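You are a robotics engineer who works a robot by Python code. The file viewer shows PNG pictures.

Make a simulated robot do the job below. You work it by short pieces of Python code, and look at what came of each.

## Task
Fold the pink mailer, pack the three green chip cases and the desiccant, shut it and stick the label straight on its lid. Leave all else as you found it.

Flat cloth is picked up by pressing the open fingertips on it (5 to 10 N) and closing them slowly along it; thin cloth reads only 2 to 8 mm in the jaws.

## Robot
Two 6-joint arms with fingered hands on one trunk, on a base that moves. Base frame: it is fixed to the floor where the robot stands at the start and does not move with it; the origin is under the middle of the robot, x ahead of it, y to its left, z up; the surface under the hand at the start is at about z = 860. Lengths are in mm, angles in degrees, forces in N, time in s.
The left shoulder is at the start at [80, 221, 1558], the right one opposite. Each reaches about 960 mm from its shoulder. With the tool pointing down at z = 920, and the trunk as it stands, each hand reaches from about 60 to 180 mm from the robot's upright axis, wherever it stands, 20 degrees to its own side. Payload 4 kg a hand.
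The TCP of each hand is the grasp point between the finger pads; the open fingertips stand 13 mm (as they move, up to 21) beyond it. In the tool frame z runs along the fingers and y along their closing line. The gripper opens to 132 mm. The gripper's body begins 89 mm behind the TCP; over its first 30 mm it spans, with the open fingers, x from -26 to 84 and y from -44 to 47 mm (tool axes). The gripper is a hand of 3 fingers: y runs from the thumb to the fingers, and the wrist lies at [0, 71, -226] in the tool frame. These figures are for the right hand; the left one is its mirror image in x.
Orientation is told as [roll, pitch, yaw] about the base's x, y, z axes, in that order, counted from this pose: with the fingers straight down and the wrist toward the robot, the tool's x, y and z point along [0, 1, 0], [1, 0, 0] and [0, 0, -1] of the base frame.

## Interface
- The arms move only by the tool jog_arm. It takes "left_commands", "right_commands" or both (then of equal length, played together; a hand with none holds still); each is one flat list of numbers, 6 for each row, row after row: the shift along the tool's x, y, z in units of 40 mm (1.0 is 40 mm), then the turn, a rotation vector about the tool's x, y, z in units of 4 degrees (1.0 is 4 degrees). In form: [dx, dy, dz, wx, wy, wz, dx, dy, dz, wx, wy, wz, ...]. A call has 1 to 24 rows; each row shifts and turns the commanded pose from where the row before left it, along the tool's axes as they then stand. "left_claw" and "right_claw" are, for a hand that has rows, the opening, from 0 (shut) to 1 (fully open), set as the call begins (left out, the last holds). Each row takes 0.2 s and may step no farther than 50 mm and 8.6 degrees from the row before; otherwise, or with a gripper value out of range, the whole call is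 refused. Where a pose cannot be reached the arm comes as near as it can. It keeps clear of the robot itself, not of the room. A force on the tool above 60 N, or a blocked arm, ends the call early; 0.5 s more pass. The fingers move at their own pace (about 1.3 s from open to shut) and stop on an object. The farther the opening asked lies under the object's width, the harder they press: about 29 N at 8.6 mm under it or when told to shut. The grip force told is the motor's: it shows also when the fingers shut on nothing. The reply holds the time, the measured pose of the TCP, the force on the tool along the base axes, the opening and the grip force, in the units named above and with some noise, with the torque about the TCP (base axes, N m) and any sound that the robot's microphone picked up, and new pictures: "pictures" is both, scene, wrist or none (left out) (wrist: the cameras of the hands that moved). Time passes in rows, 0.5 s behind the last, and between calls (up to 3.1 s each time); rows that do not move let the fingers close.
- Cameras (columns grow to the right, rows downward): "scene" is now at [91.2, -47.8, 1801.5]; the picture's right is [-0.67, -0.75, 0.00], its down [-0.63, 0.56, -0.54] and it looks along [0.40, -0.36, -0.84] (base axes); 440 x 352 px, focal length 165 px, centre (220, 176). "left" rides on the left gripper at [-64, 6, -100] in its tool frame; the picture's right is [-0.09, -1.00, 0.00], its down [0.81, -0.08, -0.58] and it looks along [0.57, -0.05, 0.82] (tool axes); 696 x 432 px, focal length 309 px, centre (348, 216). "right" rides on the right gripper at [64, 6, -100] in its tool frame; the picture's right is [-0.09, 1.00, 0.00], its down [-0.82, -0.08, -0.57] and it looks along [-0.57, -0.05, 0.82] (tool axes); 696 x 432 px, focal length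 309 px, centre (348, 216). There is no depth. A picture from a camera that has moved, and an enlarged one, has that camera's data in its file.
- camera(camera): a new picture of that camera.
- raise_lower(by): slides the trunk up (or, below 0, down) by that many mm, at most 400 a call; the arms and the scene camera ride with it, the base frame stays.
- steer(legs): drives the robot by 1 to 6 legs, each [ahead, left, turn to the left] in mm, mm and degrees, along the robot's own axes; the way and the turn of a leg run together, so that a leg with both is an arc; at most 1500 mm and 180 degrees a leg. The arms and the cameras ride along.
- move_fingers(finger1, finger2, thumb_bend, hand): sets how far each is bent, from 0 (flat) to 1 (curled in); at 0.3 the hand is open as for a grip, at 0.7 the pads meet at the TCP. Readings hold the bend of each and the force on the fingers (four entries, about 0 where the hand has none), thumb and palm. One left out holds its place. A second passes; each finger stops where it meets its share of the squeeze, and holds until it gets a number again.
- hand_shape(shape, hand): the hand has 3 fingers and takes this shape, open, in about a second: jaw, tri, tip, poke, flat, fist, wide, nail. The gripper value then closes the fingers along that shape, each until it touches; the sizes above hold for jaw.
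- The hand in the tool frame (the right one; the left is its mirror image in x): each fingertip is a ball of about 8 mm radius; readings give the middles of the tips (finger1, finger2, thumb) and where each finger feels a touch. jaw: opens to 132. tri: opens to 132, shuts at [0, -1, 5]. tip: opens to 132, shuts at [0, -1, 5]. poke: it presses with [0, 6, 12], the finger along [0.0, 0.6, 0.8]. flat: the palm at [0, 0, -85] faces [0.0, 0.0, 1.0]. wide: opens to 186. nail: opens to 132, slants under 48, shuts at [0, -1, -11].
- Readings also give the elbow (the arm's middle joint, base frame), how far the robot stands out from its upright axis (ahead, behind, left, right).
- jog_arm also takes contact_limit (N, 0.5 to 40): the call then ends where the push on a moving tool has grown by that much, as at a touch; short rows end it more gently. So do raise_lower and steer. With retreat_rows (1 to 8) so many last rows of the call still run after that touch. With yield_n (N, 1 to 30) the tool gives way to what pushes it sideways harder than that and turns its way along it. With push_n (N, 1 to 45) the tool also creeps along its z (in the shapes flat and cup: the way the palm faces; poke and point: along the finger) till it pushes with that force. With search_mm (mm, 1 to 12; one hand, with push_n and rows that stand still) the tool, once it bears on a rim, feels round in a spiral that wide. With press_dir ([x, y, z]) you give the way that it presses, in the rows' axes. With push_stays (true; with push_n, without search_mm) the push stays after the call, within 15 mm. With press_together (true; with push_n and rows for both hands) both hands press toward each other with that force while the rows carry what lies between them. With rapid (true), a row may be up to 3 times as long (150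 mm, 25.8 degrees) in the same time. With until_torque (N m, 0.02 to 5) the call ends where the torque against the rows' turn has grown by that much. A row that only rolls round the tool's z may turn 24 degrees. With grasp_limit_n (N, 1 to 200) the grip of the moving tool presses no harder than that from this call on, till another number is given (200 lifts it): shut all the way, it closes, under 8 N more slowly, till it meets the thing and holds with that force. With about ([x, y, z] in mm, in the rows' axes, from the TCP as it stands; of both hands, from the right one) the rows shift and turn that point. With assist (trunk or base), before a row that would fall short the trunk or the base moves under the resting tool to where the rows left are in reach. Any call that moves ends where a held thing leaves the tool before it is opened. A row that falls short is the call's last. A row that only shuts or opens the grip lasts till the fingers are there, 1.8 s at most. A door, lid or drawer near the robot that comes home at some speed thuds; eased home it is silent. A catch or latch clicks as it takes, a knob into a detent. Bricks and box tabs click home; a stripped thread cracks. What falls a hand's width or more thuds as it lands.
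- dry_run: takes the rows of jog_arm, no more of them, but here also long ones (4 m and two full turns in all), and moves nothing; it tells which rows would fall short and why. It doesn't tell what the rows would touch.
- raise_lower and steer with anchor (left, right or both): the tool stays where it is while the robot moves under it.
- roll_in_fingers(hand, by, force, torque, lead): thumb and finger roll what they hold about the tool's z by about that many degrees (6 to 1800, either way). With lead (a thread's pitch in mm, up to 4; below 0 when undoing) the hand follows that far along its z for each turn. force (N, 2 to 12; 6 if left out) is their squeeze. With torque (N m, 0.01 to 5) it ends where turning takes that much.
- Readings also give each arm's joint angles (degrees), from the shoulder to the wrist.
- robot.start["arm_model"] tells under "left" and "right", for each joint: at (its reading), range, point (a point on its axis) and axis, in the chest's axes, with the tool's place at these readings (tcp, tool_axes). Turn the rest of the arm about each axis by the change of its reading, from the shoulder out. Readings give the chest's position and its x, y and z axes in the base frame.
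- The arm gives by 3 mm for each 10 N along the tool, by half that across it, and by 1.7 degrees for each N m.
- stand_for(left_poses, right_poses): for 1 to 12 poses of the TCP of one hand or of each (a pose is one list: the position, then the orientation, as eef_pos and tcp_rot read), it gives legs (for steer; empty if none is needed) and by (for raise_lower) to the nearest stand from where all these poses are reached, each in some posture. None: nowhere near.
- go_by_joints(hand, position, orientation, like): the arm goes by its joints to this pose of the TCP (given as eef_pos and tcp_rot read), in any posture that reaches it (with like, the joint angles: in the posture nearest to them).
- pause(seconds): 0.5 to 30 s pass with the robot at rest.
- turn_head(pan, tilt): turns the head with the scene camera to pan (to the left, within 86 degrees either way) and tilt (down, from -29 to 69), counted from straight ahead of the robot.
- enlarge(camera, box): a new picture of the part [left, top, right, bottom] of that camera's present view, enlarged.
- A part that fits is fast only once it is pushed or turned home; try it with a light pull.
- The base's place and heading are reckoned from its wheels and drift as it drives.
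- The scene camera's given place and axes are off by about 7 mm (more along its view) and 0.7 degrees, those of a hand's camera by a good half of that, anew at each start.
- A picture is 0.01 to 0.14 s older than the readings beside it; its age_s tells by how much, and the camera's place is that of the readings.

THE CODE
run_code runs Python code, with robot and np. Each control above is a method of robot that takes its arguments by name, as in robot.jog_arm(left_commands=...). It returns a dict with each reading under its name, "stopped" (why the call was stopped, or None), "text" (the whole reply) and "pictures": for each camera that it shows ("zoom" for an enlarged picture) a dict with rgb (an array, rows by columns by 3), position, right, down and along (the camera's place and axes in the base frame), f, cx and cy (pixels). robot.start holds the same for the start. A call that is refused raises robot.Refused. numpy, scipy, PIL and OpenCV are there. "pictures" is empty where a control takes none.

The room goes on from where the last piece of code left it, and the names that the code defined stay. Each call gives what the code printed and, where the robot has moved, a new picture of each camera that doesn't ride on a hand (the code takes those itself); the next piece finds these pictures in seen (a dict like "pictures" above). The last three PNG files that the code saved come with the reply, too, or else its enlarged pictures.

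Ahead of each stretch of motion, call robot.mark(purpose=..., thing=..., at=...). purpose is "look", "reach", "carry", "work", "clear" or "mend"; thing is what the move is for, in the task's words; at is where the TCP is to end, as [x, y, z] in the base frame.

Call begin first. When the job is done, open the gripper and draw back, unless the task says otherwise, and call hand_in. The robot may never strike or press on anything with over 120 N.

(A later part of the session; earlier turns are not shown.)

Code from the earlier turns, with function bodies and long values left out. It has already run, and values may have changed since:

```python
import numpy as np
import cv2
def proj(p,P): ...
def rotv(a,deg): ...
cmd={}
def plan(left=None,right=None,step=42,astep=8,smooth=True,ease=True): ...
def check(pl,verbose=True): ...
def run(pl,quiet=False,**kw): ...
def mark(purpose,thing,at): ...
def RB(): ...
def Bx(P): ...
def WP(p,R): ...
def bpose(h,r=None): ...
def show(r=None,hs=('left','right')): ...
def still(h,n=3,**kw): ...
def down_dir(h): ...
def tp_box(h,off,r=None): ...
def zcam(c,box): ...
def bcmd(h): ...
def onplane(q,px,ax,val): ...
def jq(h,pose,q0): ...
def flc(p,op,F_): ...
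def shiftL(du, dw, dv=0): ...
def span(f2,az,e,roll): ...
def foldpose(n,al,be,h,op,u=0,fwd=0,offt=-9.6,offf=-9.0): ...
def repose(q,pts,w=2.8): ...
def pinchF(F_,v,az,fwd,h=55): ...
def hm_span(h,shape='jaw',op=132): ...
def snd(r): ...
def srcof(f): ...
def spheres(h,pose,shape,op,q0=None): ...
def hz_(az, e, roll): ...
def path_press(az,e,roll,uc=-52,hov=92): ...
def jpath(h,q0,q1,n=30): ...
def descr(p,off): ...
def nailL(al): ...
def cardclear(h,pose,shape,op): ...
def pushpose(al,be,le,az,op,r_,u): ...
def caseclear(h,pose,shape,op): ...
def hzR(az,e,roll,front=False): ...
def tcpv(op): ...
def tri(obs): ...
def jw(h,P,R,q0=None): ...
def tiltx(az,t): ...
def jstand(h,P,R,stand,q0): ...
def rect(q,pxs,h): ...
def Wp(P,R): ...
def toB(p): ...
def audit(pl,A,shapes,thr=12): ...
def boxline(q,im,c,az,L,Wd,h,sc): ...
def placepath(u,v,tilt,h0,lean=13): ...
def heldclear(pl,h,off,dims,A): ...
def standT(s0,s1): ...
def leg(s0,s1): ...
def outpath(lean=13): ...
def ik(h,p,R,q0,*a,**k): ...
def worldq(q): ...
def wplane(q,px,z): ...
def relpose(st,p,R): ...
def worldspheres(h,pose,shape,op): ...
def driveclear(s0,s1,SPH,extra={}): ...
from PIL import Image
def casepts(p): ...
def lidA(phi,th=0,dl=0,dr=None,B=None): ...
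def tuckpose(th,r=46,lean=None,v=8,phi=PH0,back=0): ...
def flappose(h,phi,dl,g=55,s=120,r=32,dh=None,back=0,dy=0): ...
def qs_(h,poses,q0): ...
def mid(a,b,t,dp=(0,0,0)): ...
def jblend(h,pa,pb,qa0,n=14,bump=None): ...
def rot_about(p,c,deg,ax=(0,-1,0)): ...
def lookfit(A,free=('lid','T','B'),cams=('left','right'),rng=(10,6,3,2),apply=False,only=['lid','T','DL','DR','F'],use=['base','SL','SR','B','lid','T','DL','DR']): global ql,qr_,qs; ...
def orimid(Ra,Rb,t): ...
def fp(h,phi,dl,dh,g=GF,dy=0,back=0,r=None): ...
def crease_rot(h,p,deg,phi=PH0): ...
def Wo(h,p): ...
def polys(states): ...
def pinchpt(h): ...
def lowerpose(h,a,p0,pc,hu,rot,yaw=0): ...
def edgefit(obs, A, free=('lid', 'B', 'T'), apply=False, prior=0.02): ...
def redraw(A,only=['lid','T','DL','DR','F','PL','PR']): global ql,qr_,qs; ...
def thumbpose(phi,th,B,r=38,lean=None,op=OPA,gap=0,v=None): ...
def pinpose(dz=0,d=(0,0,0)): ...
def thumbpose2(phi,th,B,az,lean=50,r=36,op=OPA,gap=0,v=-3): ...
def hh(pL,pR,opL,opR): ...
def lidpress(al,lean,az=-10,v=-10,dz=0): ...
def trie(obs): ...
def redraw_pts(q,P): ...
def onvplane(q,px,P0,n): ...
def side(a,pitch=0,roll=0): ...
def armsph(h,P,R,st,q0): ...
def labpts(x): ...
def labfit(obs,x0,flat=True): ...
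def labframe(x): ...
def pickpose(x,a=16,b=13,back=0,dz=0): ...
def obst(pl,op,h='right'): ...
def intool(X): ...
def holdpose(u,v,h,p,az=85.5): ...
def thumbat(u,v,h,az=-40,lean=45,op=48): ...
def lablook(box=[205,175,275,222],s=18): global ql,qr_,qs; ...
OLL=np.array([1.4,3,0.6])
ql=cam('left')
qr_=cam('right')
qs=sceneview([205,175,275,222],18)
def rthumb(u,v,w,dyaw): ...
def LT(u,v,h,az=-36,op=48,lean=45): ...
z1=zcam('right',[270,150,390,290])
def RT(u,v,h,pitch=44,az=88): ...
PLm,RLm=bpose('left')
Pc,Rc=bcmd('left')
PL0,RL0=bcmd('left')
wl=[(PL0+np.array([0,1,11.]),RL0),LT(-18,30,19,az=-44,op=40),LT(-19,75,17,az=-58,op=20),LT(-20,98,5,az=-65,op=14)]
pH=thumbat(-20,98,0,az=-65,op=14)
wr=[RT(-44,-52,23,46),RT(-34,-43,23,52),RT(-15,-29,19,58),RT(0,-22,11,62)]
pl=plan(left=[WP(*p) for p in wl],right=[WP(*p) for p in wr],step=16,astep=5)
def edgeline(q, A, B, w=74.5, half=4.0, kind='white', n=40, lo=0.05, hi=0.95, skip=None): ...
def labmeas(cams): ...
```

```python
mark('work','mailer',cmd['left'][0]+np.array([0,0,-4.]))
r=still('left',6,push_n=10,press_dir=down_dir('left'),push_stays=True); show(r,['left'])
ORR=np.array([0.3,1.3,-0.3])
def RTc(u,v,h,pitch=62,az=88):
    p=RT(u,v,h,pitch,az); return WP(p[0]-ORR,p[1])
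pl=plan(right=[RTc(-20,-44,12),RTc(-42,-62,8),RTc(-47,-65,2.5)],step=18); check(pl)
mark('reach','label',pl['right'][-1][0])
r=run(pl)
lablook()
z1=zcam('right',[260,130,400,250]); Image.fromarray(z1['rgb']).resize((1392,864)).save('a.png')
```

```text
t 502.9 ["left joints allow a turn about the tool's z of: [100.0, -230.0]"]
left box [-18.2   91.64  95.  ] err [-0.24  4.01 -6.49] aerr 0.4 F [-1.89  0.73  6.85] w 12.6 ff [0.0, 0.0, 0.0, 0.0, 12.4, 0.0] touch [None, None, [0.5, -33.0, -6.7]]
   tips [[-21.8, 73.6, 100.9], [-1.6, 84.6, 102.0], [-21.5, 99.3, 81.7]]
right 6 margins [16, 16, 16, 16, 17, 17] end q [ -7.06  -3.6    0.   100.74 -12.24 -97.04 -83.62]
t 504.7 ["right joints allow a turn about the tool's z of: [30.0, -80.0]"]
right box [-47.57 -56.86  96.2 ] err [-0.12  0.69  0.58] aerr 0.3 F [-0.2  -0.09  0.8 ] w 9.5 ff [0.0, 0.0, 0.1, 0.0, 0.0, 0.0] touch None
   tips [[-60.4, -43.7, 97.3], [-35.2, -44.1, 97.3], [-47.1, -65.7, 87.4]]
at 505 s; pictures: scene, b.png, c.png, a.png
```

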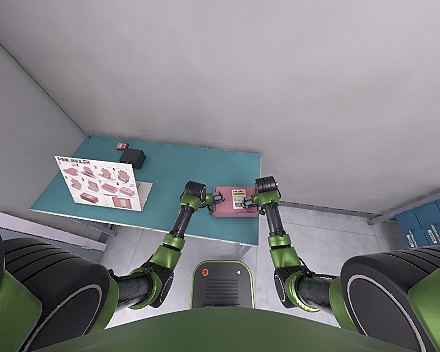

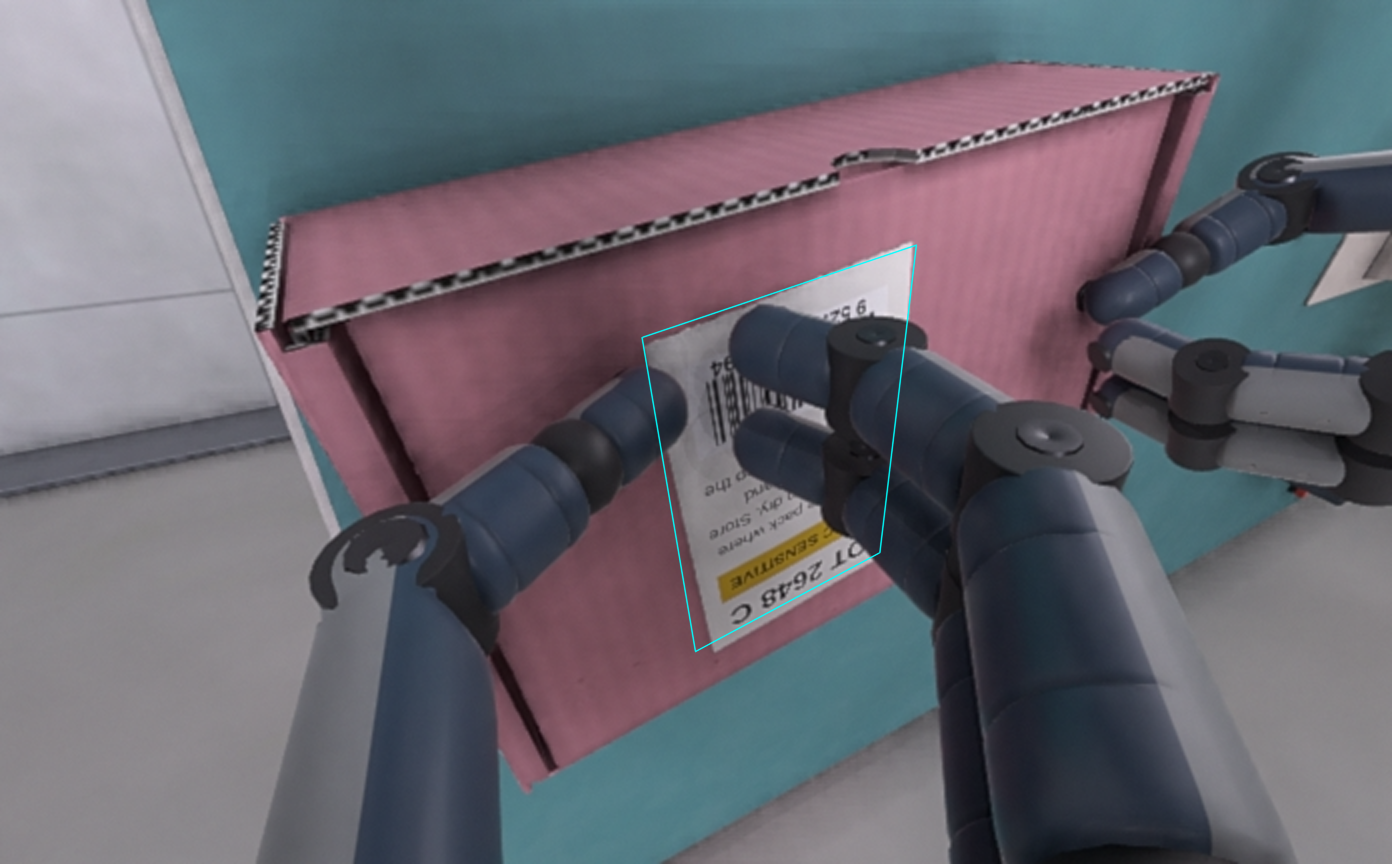

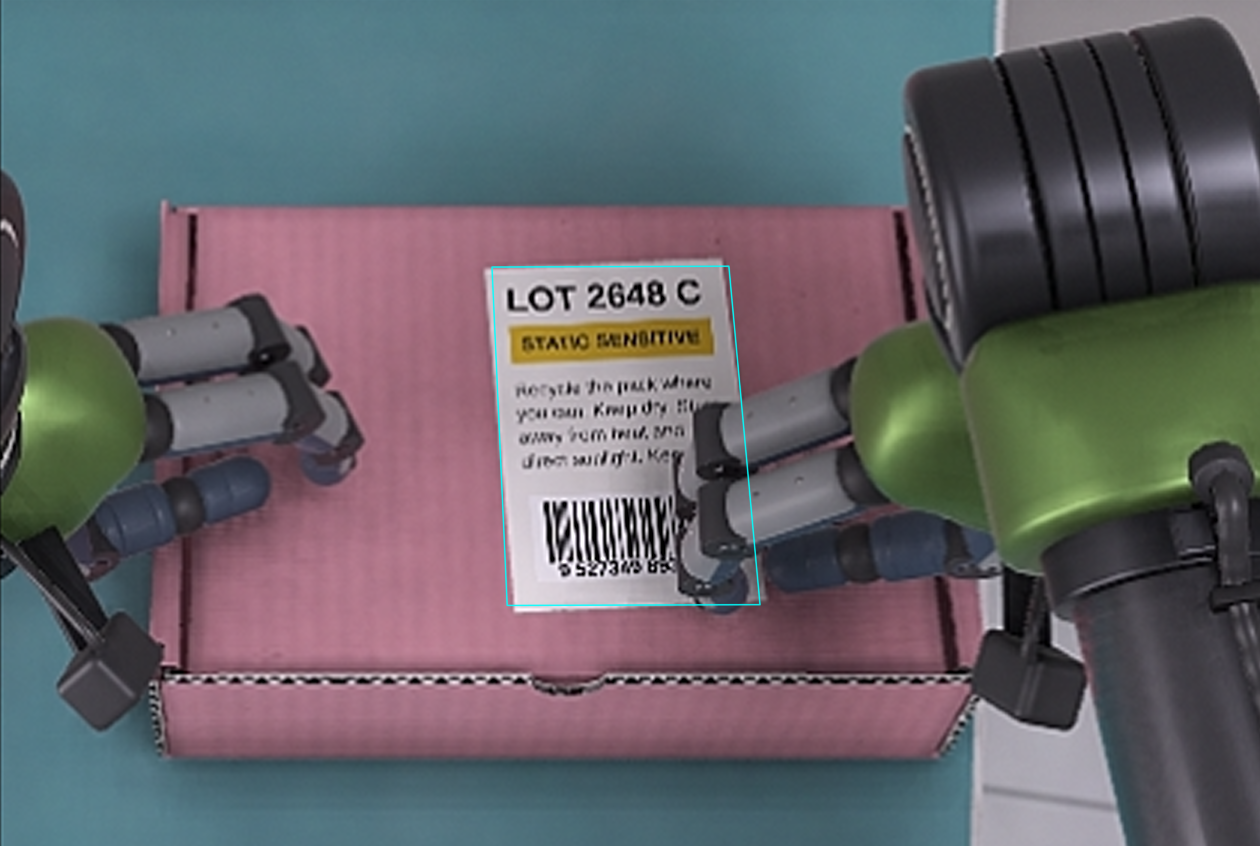

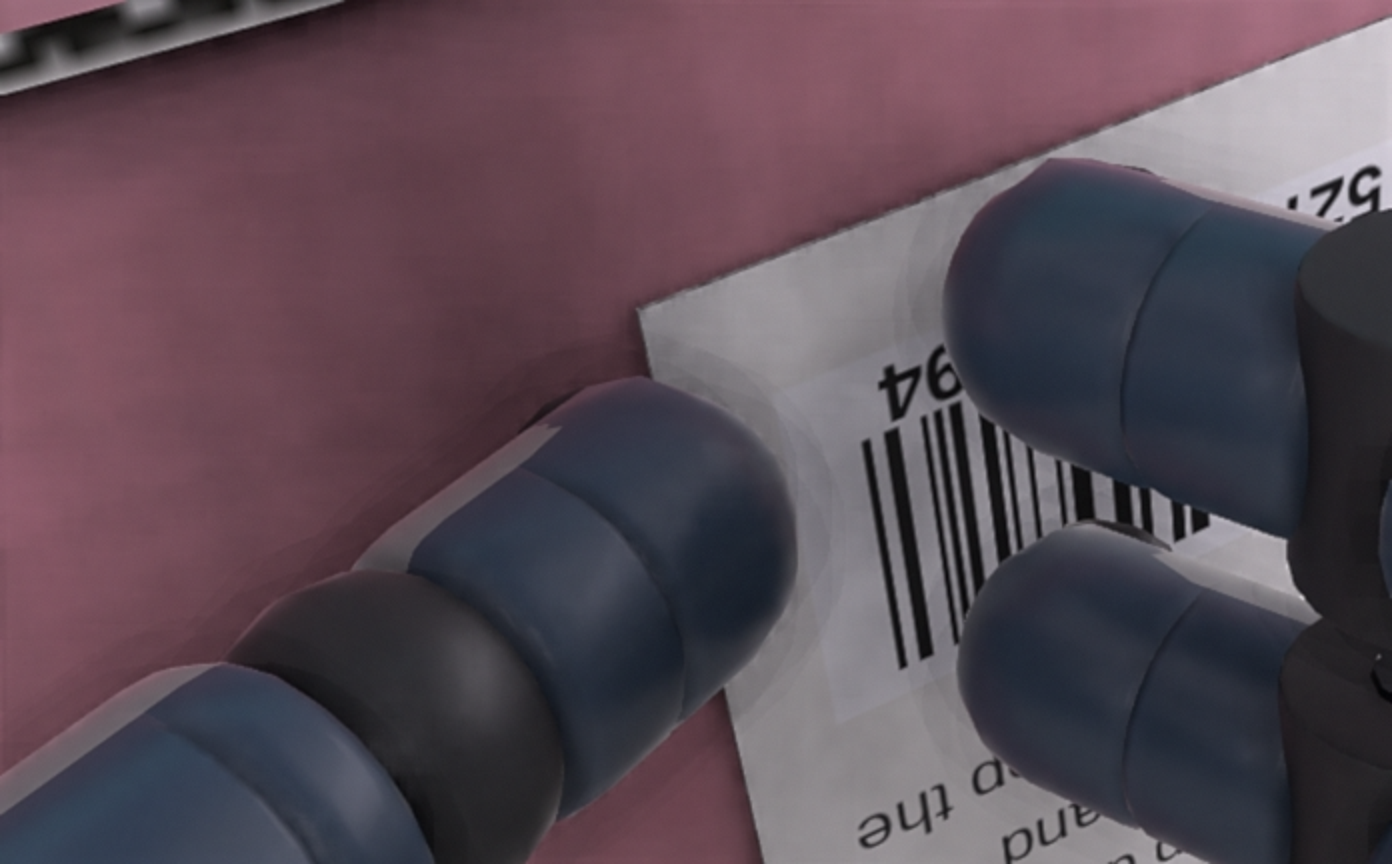

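```python
P0,R0=bcmd('right')
seq=[WP(P0+np.array([0,s,0]),R0) for s in (0,0,0,0,1,2,3,4,5,5)]
mark('work','label',seq[-1][0]+np.array([0,0,-3.]))
r=run({'right':seq},push_n=1.5,press_dir=down_dir('right')); show(r,['left'])
if r['right_touch'] and r['right_touch'][2]: print('contact',tp_box('right',r['right_touch'][2]))
lablook(); labmeas((('scene',qs),('right',qr_)))
z1=zcam('right',[260,130,400,250]); Image.fromarray(z1['rgb']).resize((1392,864)).save('a.png')
```

```text
t 507.4 ["right joints allow a turn about the tool's z of: [30.0, -80.0]"]
right box [-48.05 -51.63  90.9 ] err [-0.6   0.91 -4.72] aerr 0.4 F [ 0.94 -1.44  3.3 ] w 8.7 ff [0.0, 0.1, 0.0, 0.0, 2.8, 0.0] touch [None, None, [-1.1, -14.4, 14.0]]
   tips [[-61.0, -38.5, 91.9], [-35.8, -38.8, 92.0], [-47.6, -60.5, 82.1]]
t 507.4 ["right joints allow a turn about the tool's z of: [30.0, -80.0]"]
left box [-17.39  91.9   95.4 ] err [ 0.58  4.27 -6.09] aerr 0.3 F [-2.28 -1.91 11.8 ] w 11.7 ff [0.0, 0.1, 0.1, 0.0, 11.7, 0.0] touch [None, None, [0.5, -22.7, 11.0]]
   tips [[-21.0, 73.9, 101.4], [-0.9, 84.8, 102.6], [-20.4, 99.8, 80.2]]
contact [-46.56 -57.9   71.85]
scene
   label left {'n': 31, 'span': 103, 'yaw': 2.26, 'mid': [0.0, 17.9], 'rms': 0.07}
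   label right {'n': 15, 'span': 37, 'yaw': 2.04, 'mid': [0.0, -58.5], 'rms': 0.1}
   label front {'n': 24, 'span': 40, 'yaw': 2.44, 'mid': [-57.8, -20.5], 'rms': 0.11}
   label back {'n': 30, 'span': 69, 'yaw': 2.52, 'mid': [58.1, -20.5], 'rms': 0.1}
   box back {'n': 80, 'span': 189, 'yaw': -0.23, 'mid': [79.5, 0.0], 'rms': 0.11}
   box front bottom {'n': 80, 'span': 207, 'yaw': -0.31, 'mid': [-80.3, 0.0], 'rms': 0.06}
   box left {'n': 23, 'span': 124, 'yaw': -0.2, 'mid': [0.0, 125.7], 'rms': 0.11}
right
   label left None
   label right {'n': 28, 'span': 71, 'yaw': 2.89, 'mid': [0.0, -56.8], 'rms': 0.06}
   label front {'n': 20, 'span': 62, 'yaw': 2.43, 'mid': [-57.1, -20.5], 'rms': 0.13}
   label back {'n': 22, 'span': 67, 'yaw': 2.31, 'mid': [60.4, -20.5], 'rms': 0.14}
   box back {'n': 52, 'span': 122, 'yaw': -0.5, 'mid': [80.7, 0.0], 'rms': 0.1}
   box front bottom {'n': 80, 'span': 207, 'yaw': -0.23, 'mid': [-78.8, 0.0], 'rms': 0.04}
   box left {'n': 15, 'span': 85, 'yaw': -1.97, 'mid': [0.0, 126.5], 'rms': 0.11}
at 507 s; pictures: scene, b.png, c.png, a.png
```

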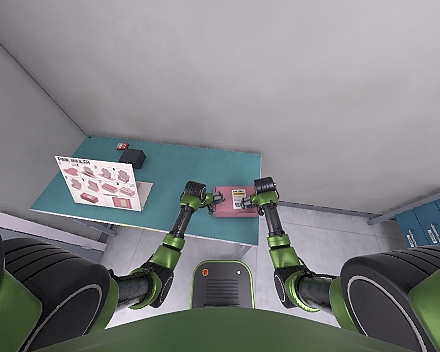

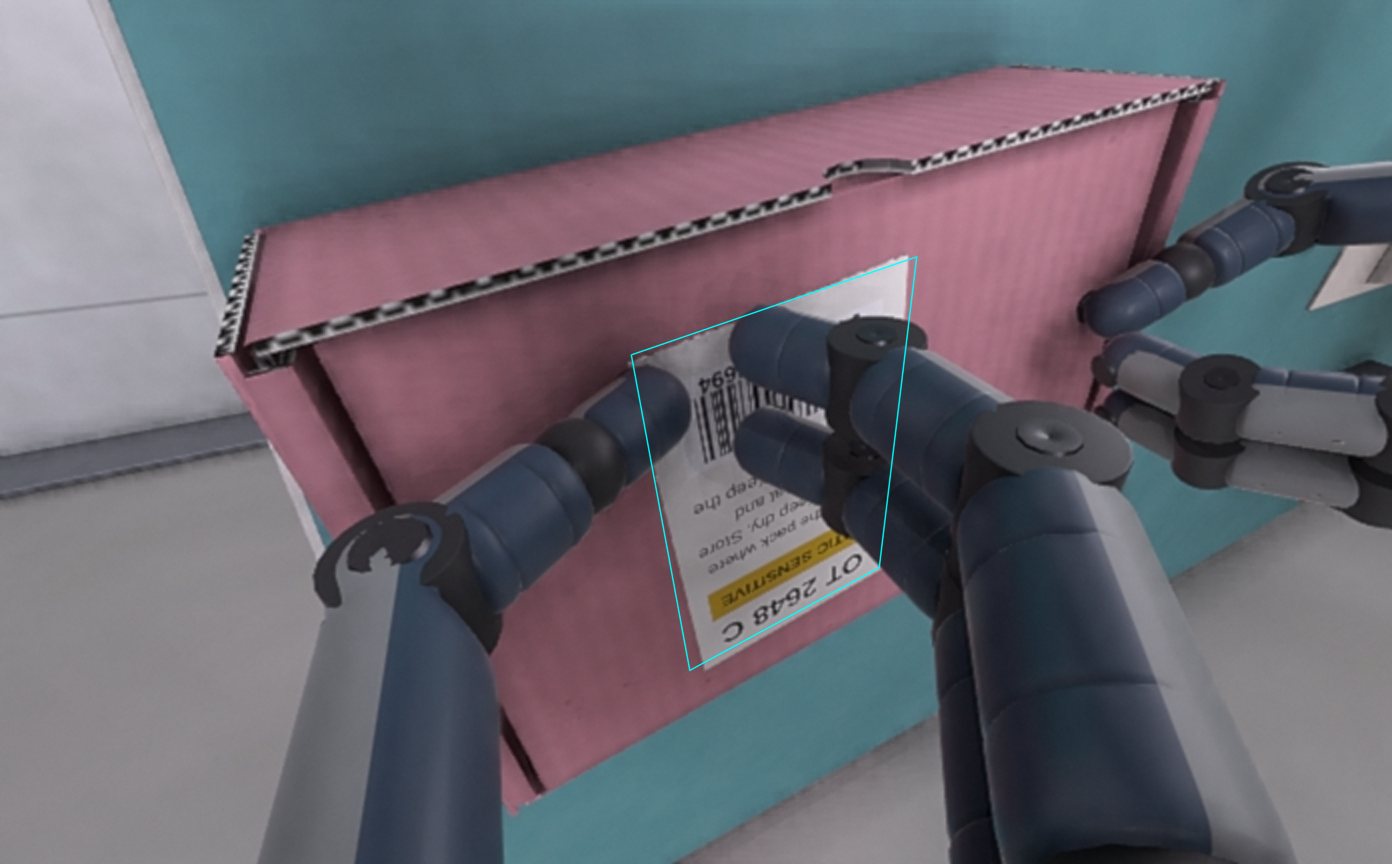

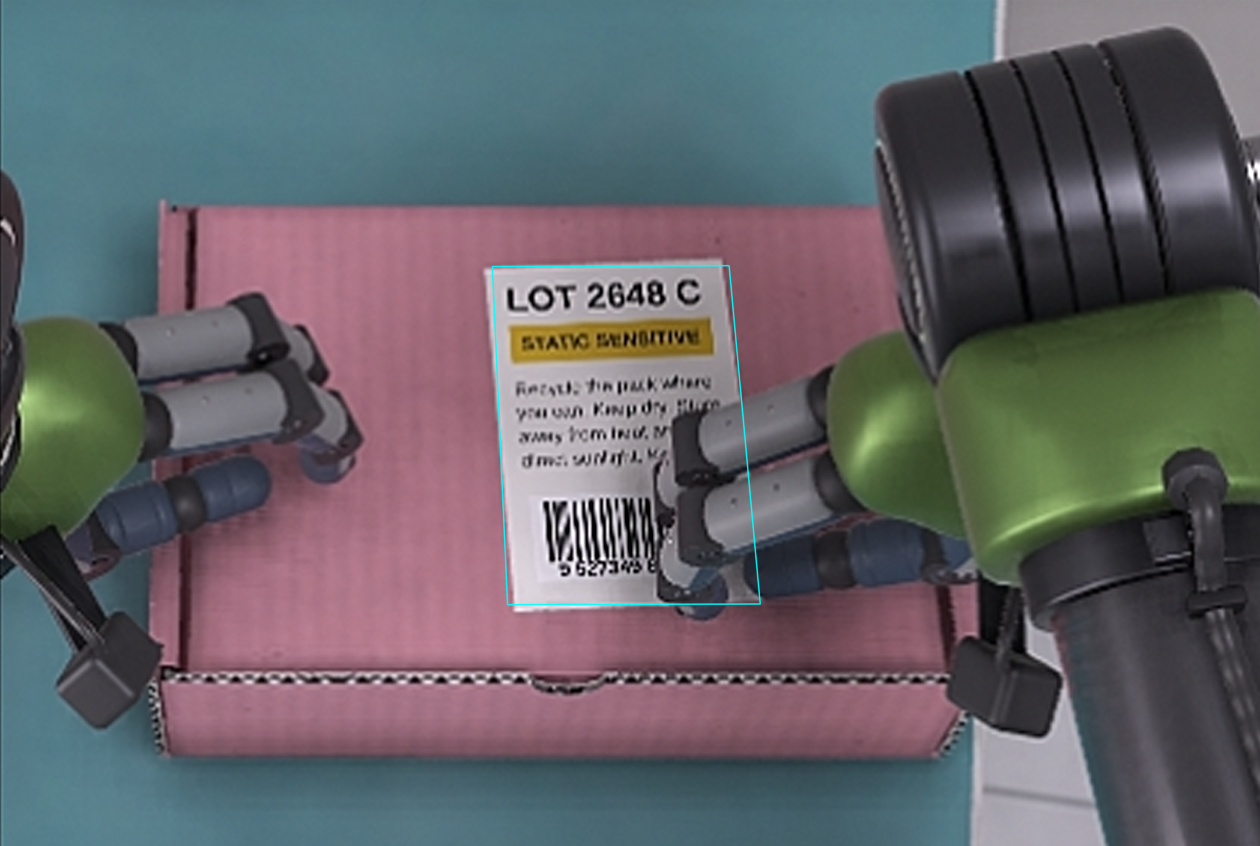

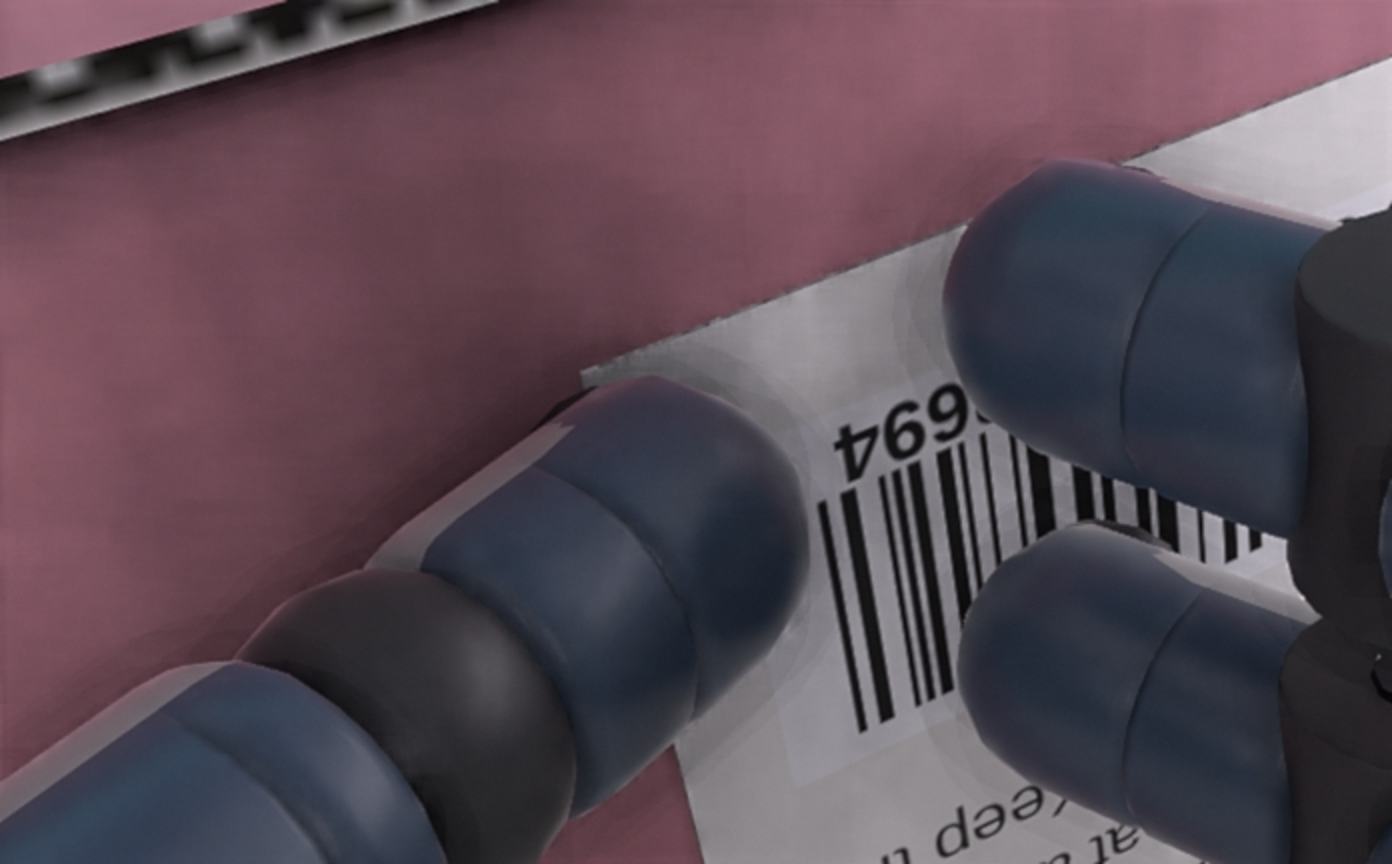

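```python
P0,R0=bcmd('right')
seq=[WP(P0+np.array([0,s,0]),R0) for s in (1,2,3,3)]
mark('work','label',seq[-1][0]+np.array([0,0,-5.]))
r=run({'right':seq},push_n=2,press_dir=down_dir('right')); show(r,['left'])
if r['right_touch'] and r['right_touch'][2]: print('contact',tp_box('right',r['right_touch'][2]))
lablook(); labmeas((('scene',qs),))
z1=zcam('right',[260,130,400,250]); Image.fromarray(z1['rgb']).resize((1392,864)).save('a.png')
```

```text
t 508.4 ["right joints allow a turn about the tool's z of: [30.0, -80.0]"]
right box [-46.89 -50.08  92.4 ] err [ 0.56 -0.53 -3.22] aerr 0.3 F [-1.25 -1.15  4.  ] w 8.6 ff [0.0, 0.0, 0.1, 0.1, 3.6, 0.0] touch [None, None, [-2.7, -14.5, 15.0]]
   tips [[-59.8, -36.9, 93.5], [-34.6, -37.2, 93.5], [-46.9, -60.2, 82.2]]
t 508.4 ["right joints allow a turn about the tool's z of: [30.0, -80.0]"]
left box [-15.87  89.84  97.5 ] err [ 2.09  2.21 -3.99] aerr 0.6 F [-0.35 -3.49  9.2 ] w 13.2 ff [0.0, 0.0, 0.1, 0.0, 9.0, 0.1] touch [None, None, [0.1, -22.4, 10.9]]
   tips [[-19.5, 71.9, 103.6], [0.7, 82.8, 104.7], [-19.6, 98.3, 83.2]]
contact [-43.77 -55.96  72.45]
scene
   label left {'n': 32, 'span': 103, 'yaw': 2.28, 'mid': [0.0, 17.7], 'rms': 0.08}
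   label right {'n': 15, 'span': 37, 'yaw': 2.18, 'mid': [0.0, -58.7], 'rms': 0.09}
   label front {'n': 22, 'span': 39, 'yaw': 2.63, 'mid': [-57.8, -20.5], 'rms': 0.09}
   label back {'n': 30, 'span': 69, 'yaw': 2.56, 'mid': [58.2, -20.5], 'rms': 0.1}
   box back {'n': 80, 'span': 189, 'yaw': -0.25, 'mid': [79.5, 0.0], 'rms': 0.1}
   box front bottom {'n': 80, 'span': 207, 'yaw': -0.28, 'mid': [-80.3, 0.0], 'rms': 0.06}
   box left {'n': 22, 'span': 124, 'yaw': -0.25, 'mid': [0.0, 125.4], 'rms': 0.07}
at 508 s; pictures: scene, b.png, c.png, a.png
```

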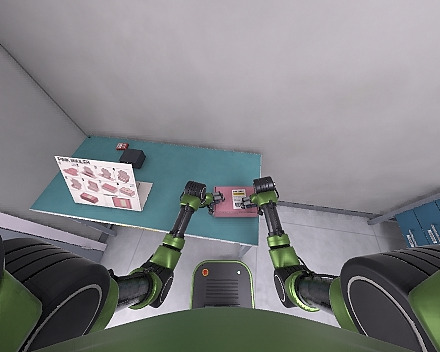

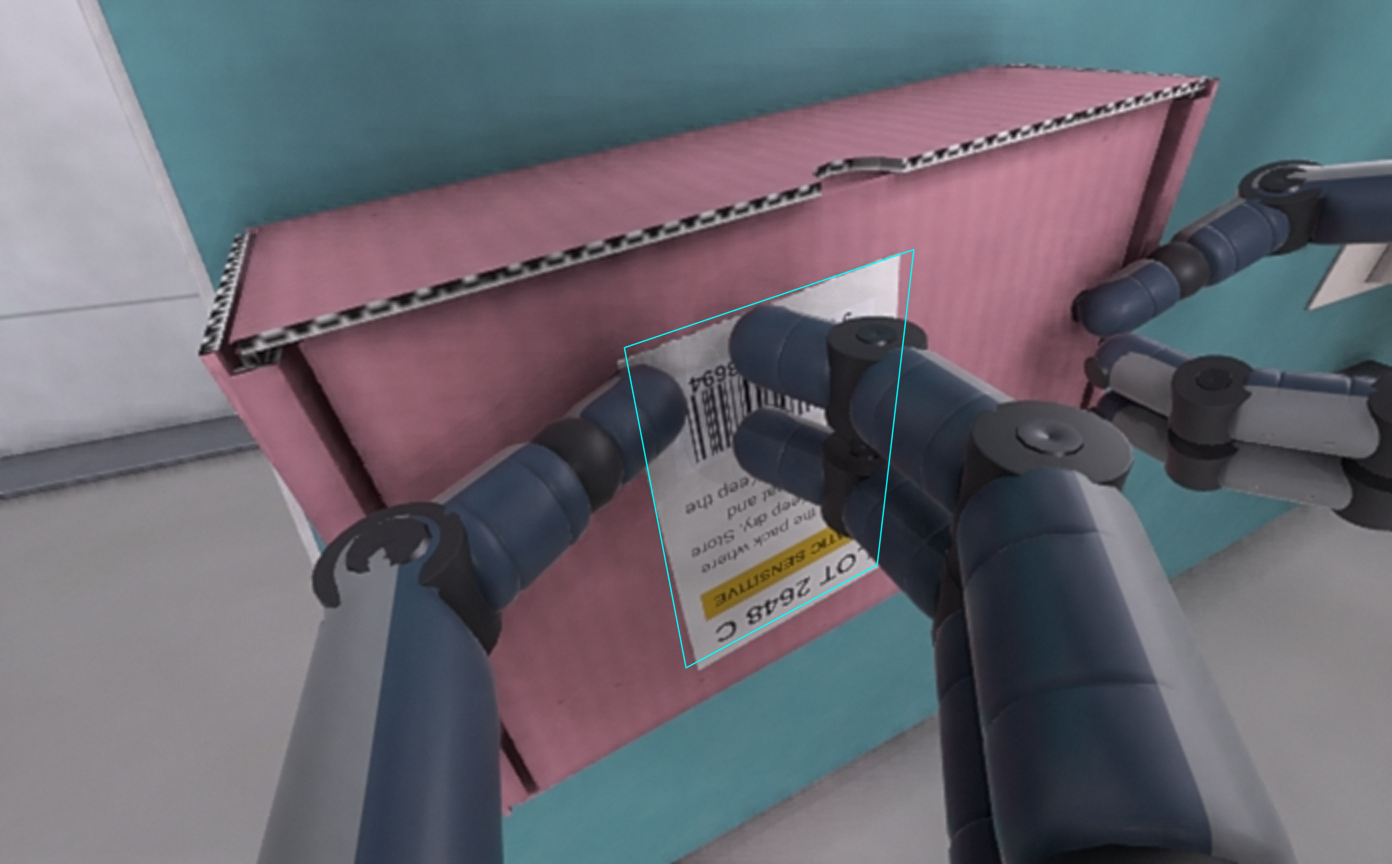

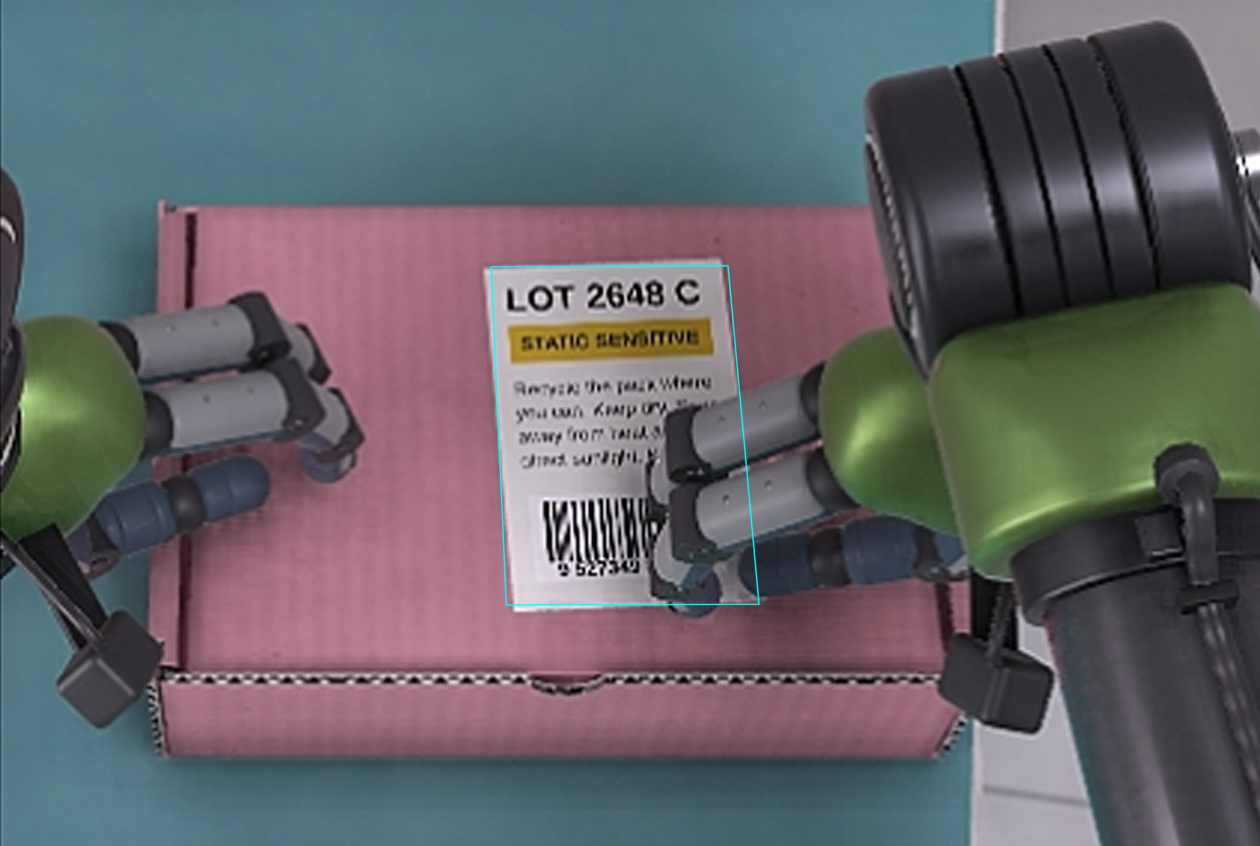

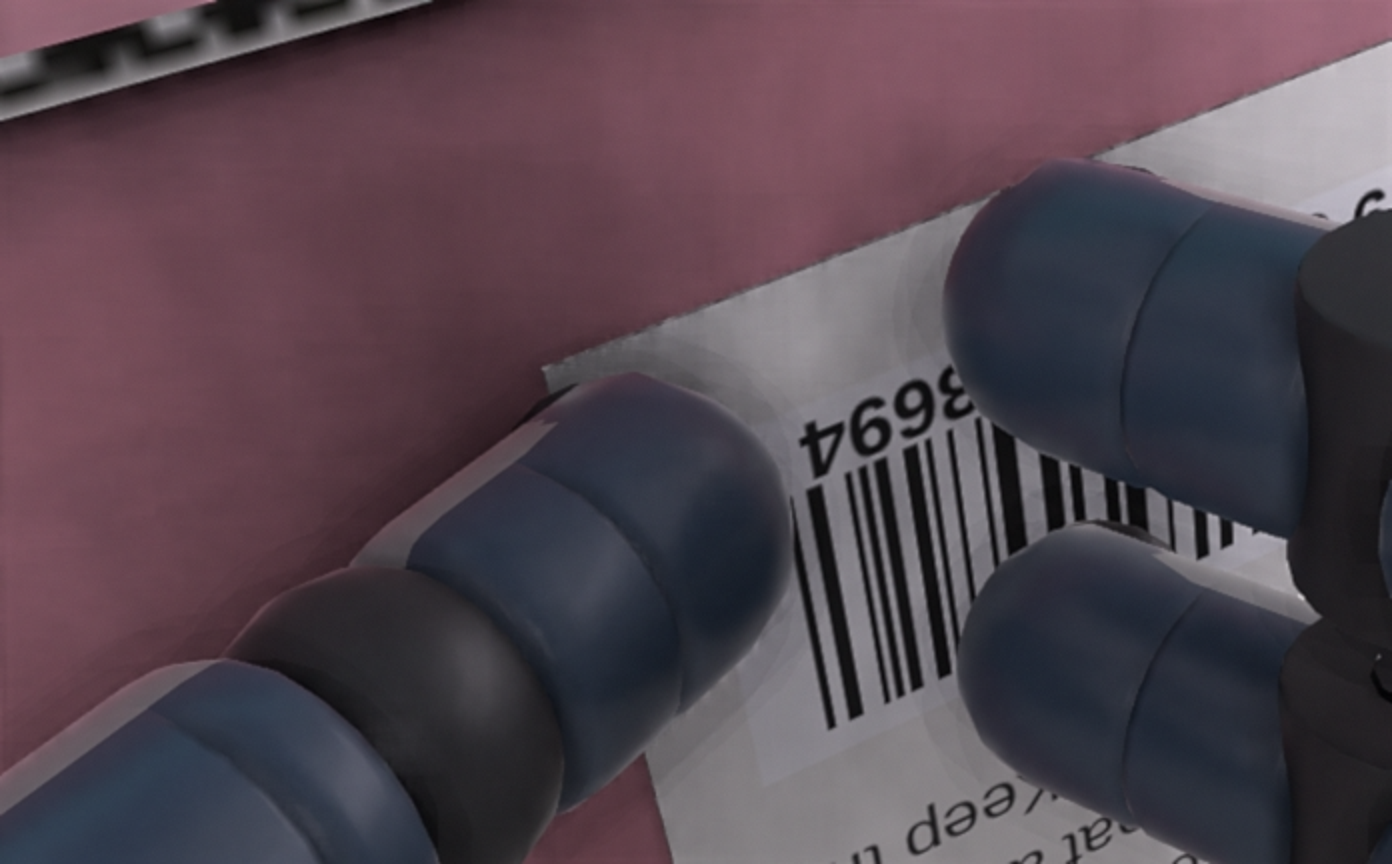

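```python
P0,R0=bcmd('right'); Pm,_=bpose('right')
CON=np.array([-45.,-56.5])   # present contact of the nail
Rlab=rotv([0,0,1],2.4)[:2,:2]
def cell(a,b): return np.array([0.2,-19.7])+Rlab@np.array([a,b])
def rub(pts,step=8.,lead=0):
    pts=np.array([CON]+[cell(*p) for p in pts])
    # round the corners a little, then sample evenly
    s=np.r_[0,np.cumsum(np.linalg.norm(np.diff(pts,axis=0),axis=1))]
    ss=np.linspace(0,s[-1],int(s[-1])*2); D=np.c_[np.interp(ss,s,pts[:,0]),np.interp(ss,s,pts[:,1])]
    from scipy.ndimage import uniform_filter1d
    D=uniform_filter1d(np.vstack([np.tile(D[0],(10,1)),D,np.tile(D[-1],(10,1))]),21,axis=0,mode='nearest')
    s=np.r_[0,np.cumsum(np.linalg.norm(np.diff(D,axis=0),axis=1))]; n=int(np.ceil(s[-1]/step))
    ss=np.linspace(0,s[-1],n+1)[1:]; return np.c_[np.interp(ss,s,D[:,0]),np.interp(ss,s,D[:,1])]
path=rub([(-48,-25.4),(48,-25.4),(48,0),(-48,0),(-48,25.4),(48,25.4)])
print(len(path)); 
seqs=[WP(P0+np.r_[p-CON,0],R0) for p in path]
check({'right':seqs})
k1=15; print(path[:k1].round(1).tolist())
mark('work','label',seqs[-1][0]+np.array([0,0,-4.]))
r=run({'right':[WP(P0+np.array([0,1.,0]),R0)]+seqs[:k1]},push_n=6.5,press_dir=down_dir('right')); show(r,['left'])
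if r['right_touch'] and r['right_touch'][2]: print('contact',tp_box('right',r['right_touch'][2]))
lablook(); labmeas((('scene',qs),))
```

```text
43
right 43 margins [17, 17, 17, 17, 17, 18, 18, 18, 18, 19, 19, 19, 20, 20, 19, 19, 19, 18, 18, 18, 17, 17, 17, 17, 16, 16, 16, 16, 16, 15, 15, 15, 16, 16, 16, 16, 17, 17, 17, 18, 18, 18, 19] end q [-14.74  12.47   0.    81.6  -12.11 -95.64 -75.46]
[[-45.4, -48.8], [-38.2, -46.7], [-30.4, -46.4], [-22.5, -46.1], [-14.7, -45.7], [-6.8, -45.4], [1.0, -45.1], [8.9, -44.8], [16.8, -44.4], [24.6, -44.1], [32.5, -43.8], [40.3, -43.4], [47.8, -41.8], [48.9, -34.3], [48.5, -26.4]]
t 512.3 ["right joints allow a turn about the tool's z of: [40.0, -80.0]"]
right box [ 46.08 -21.87  97.2 ] err [ 0.01 -2.41  1.58] aerr 0.4 F [-0.81 -4.87 12.  ] w 10.4 ff [0.0, 0.0, 0.0, 0.1, 11.2, 0.0] touch [None, None, [0.1, -18.8, 15.4]]
   tips [[33.2, -8.7, 98.2], [58.4, -9.1, 98.3], [45.9, -34.9, 83.6]]
t 512.3 ["right joints allow a turn about the tool's z of: [40.0, -80.0]"]
left box [-15.05  90.31  95.6 ] err [ 2.91  2.68 -5.89] aerr 0.5 F [ 1.34 -1.36  9.8 ] w 14.1 ff [0.1, 0.0, 0.0, 0.0, 9.6, 0.1] touch [None, None, [0.0, -22.5, 9.8]]
   tips [[-18.7, 72.3, 101.6], [1.5, 83.2, 102.8], [-19.6, 97.6, 81.8]]
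contact [ 46.46 -31.36  74.83]
scene
   label left {'n': 31, 'span': 103, 'yaw': 2.34, 'mid': [0.0, 17.9], 'rms': 0.1}
   label right {'n': 33, 'span': 84, 'yaw': 2.19, 'mid': [0.0, -58.5], 'rms': 0.1}
   label front {'n': 39, 'span': 69, 'yaw': 2.5, 'mid': [-57.2, -20.5], 'rms': 0.09}
   label back {'n': 6, 'span': 9, 'yaw': 2.12, 'mid': [58.6, -20.5], 'rms': 0.07}
   box back {'n': 50, 'span': 175, 'yaw': -0.48, 'mid': [80.0, 0.0], 'rms': 0.24}
   box front bottom {'n': 80, 'span': 207, 'yaw': -0.31, 'mid': [-80.2, 0.0], 'rms': 0.07}
   box left {'n': 25, 'span': 126, 'yaw': -0.14, 'mid': [0.0, 125.5], 'rms': 0.17}
at 512 s; pictures: scene, a.png, b.png, c.png
```

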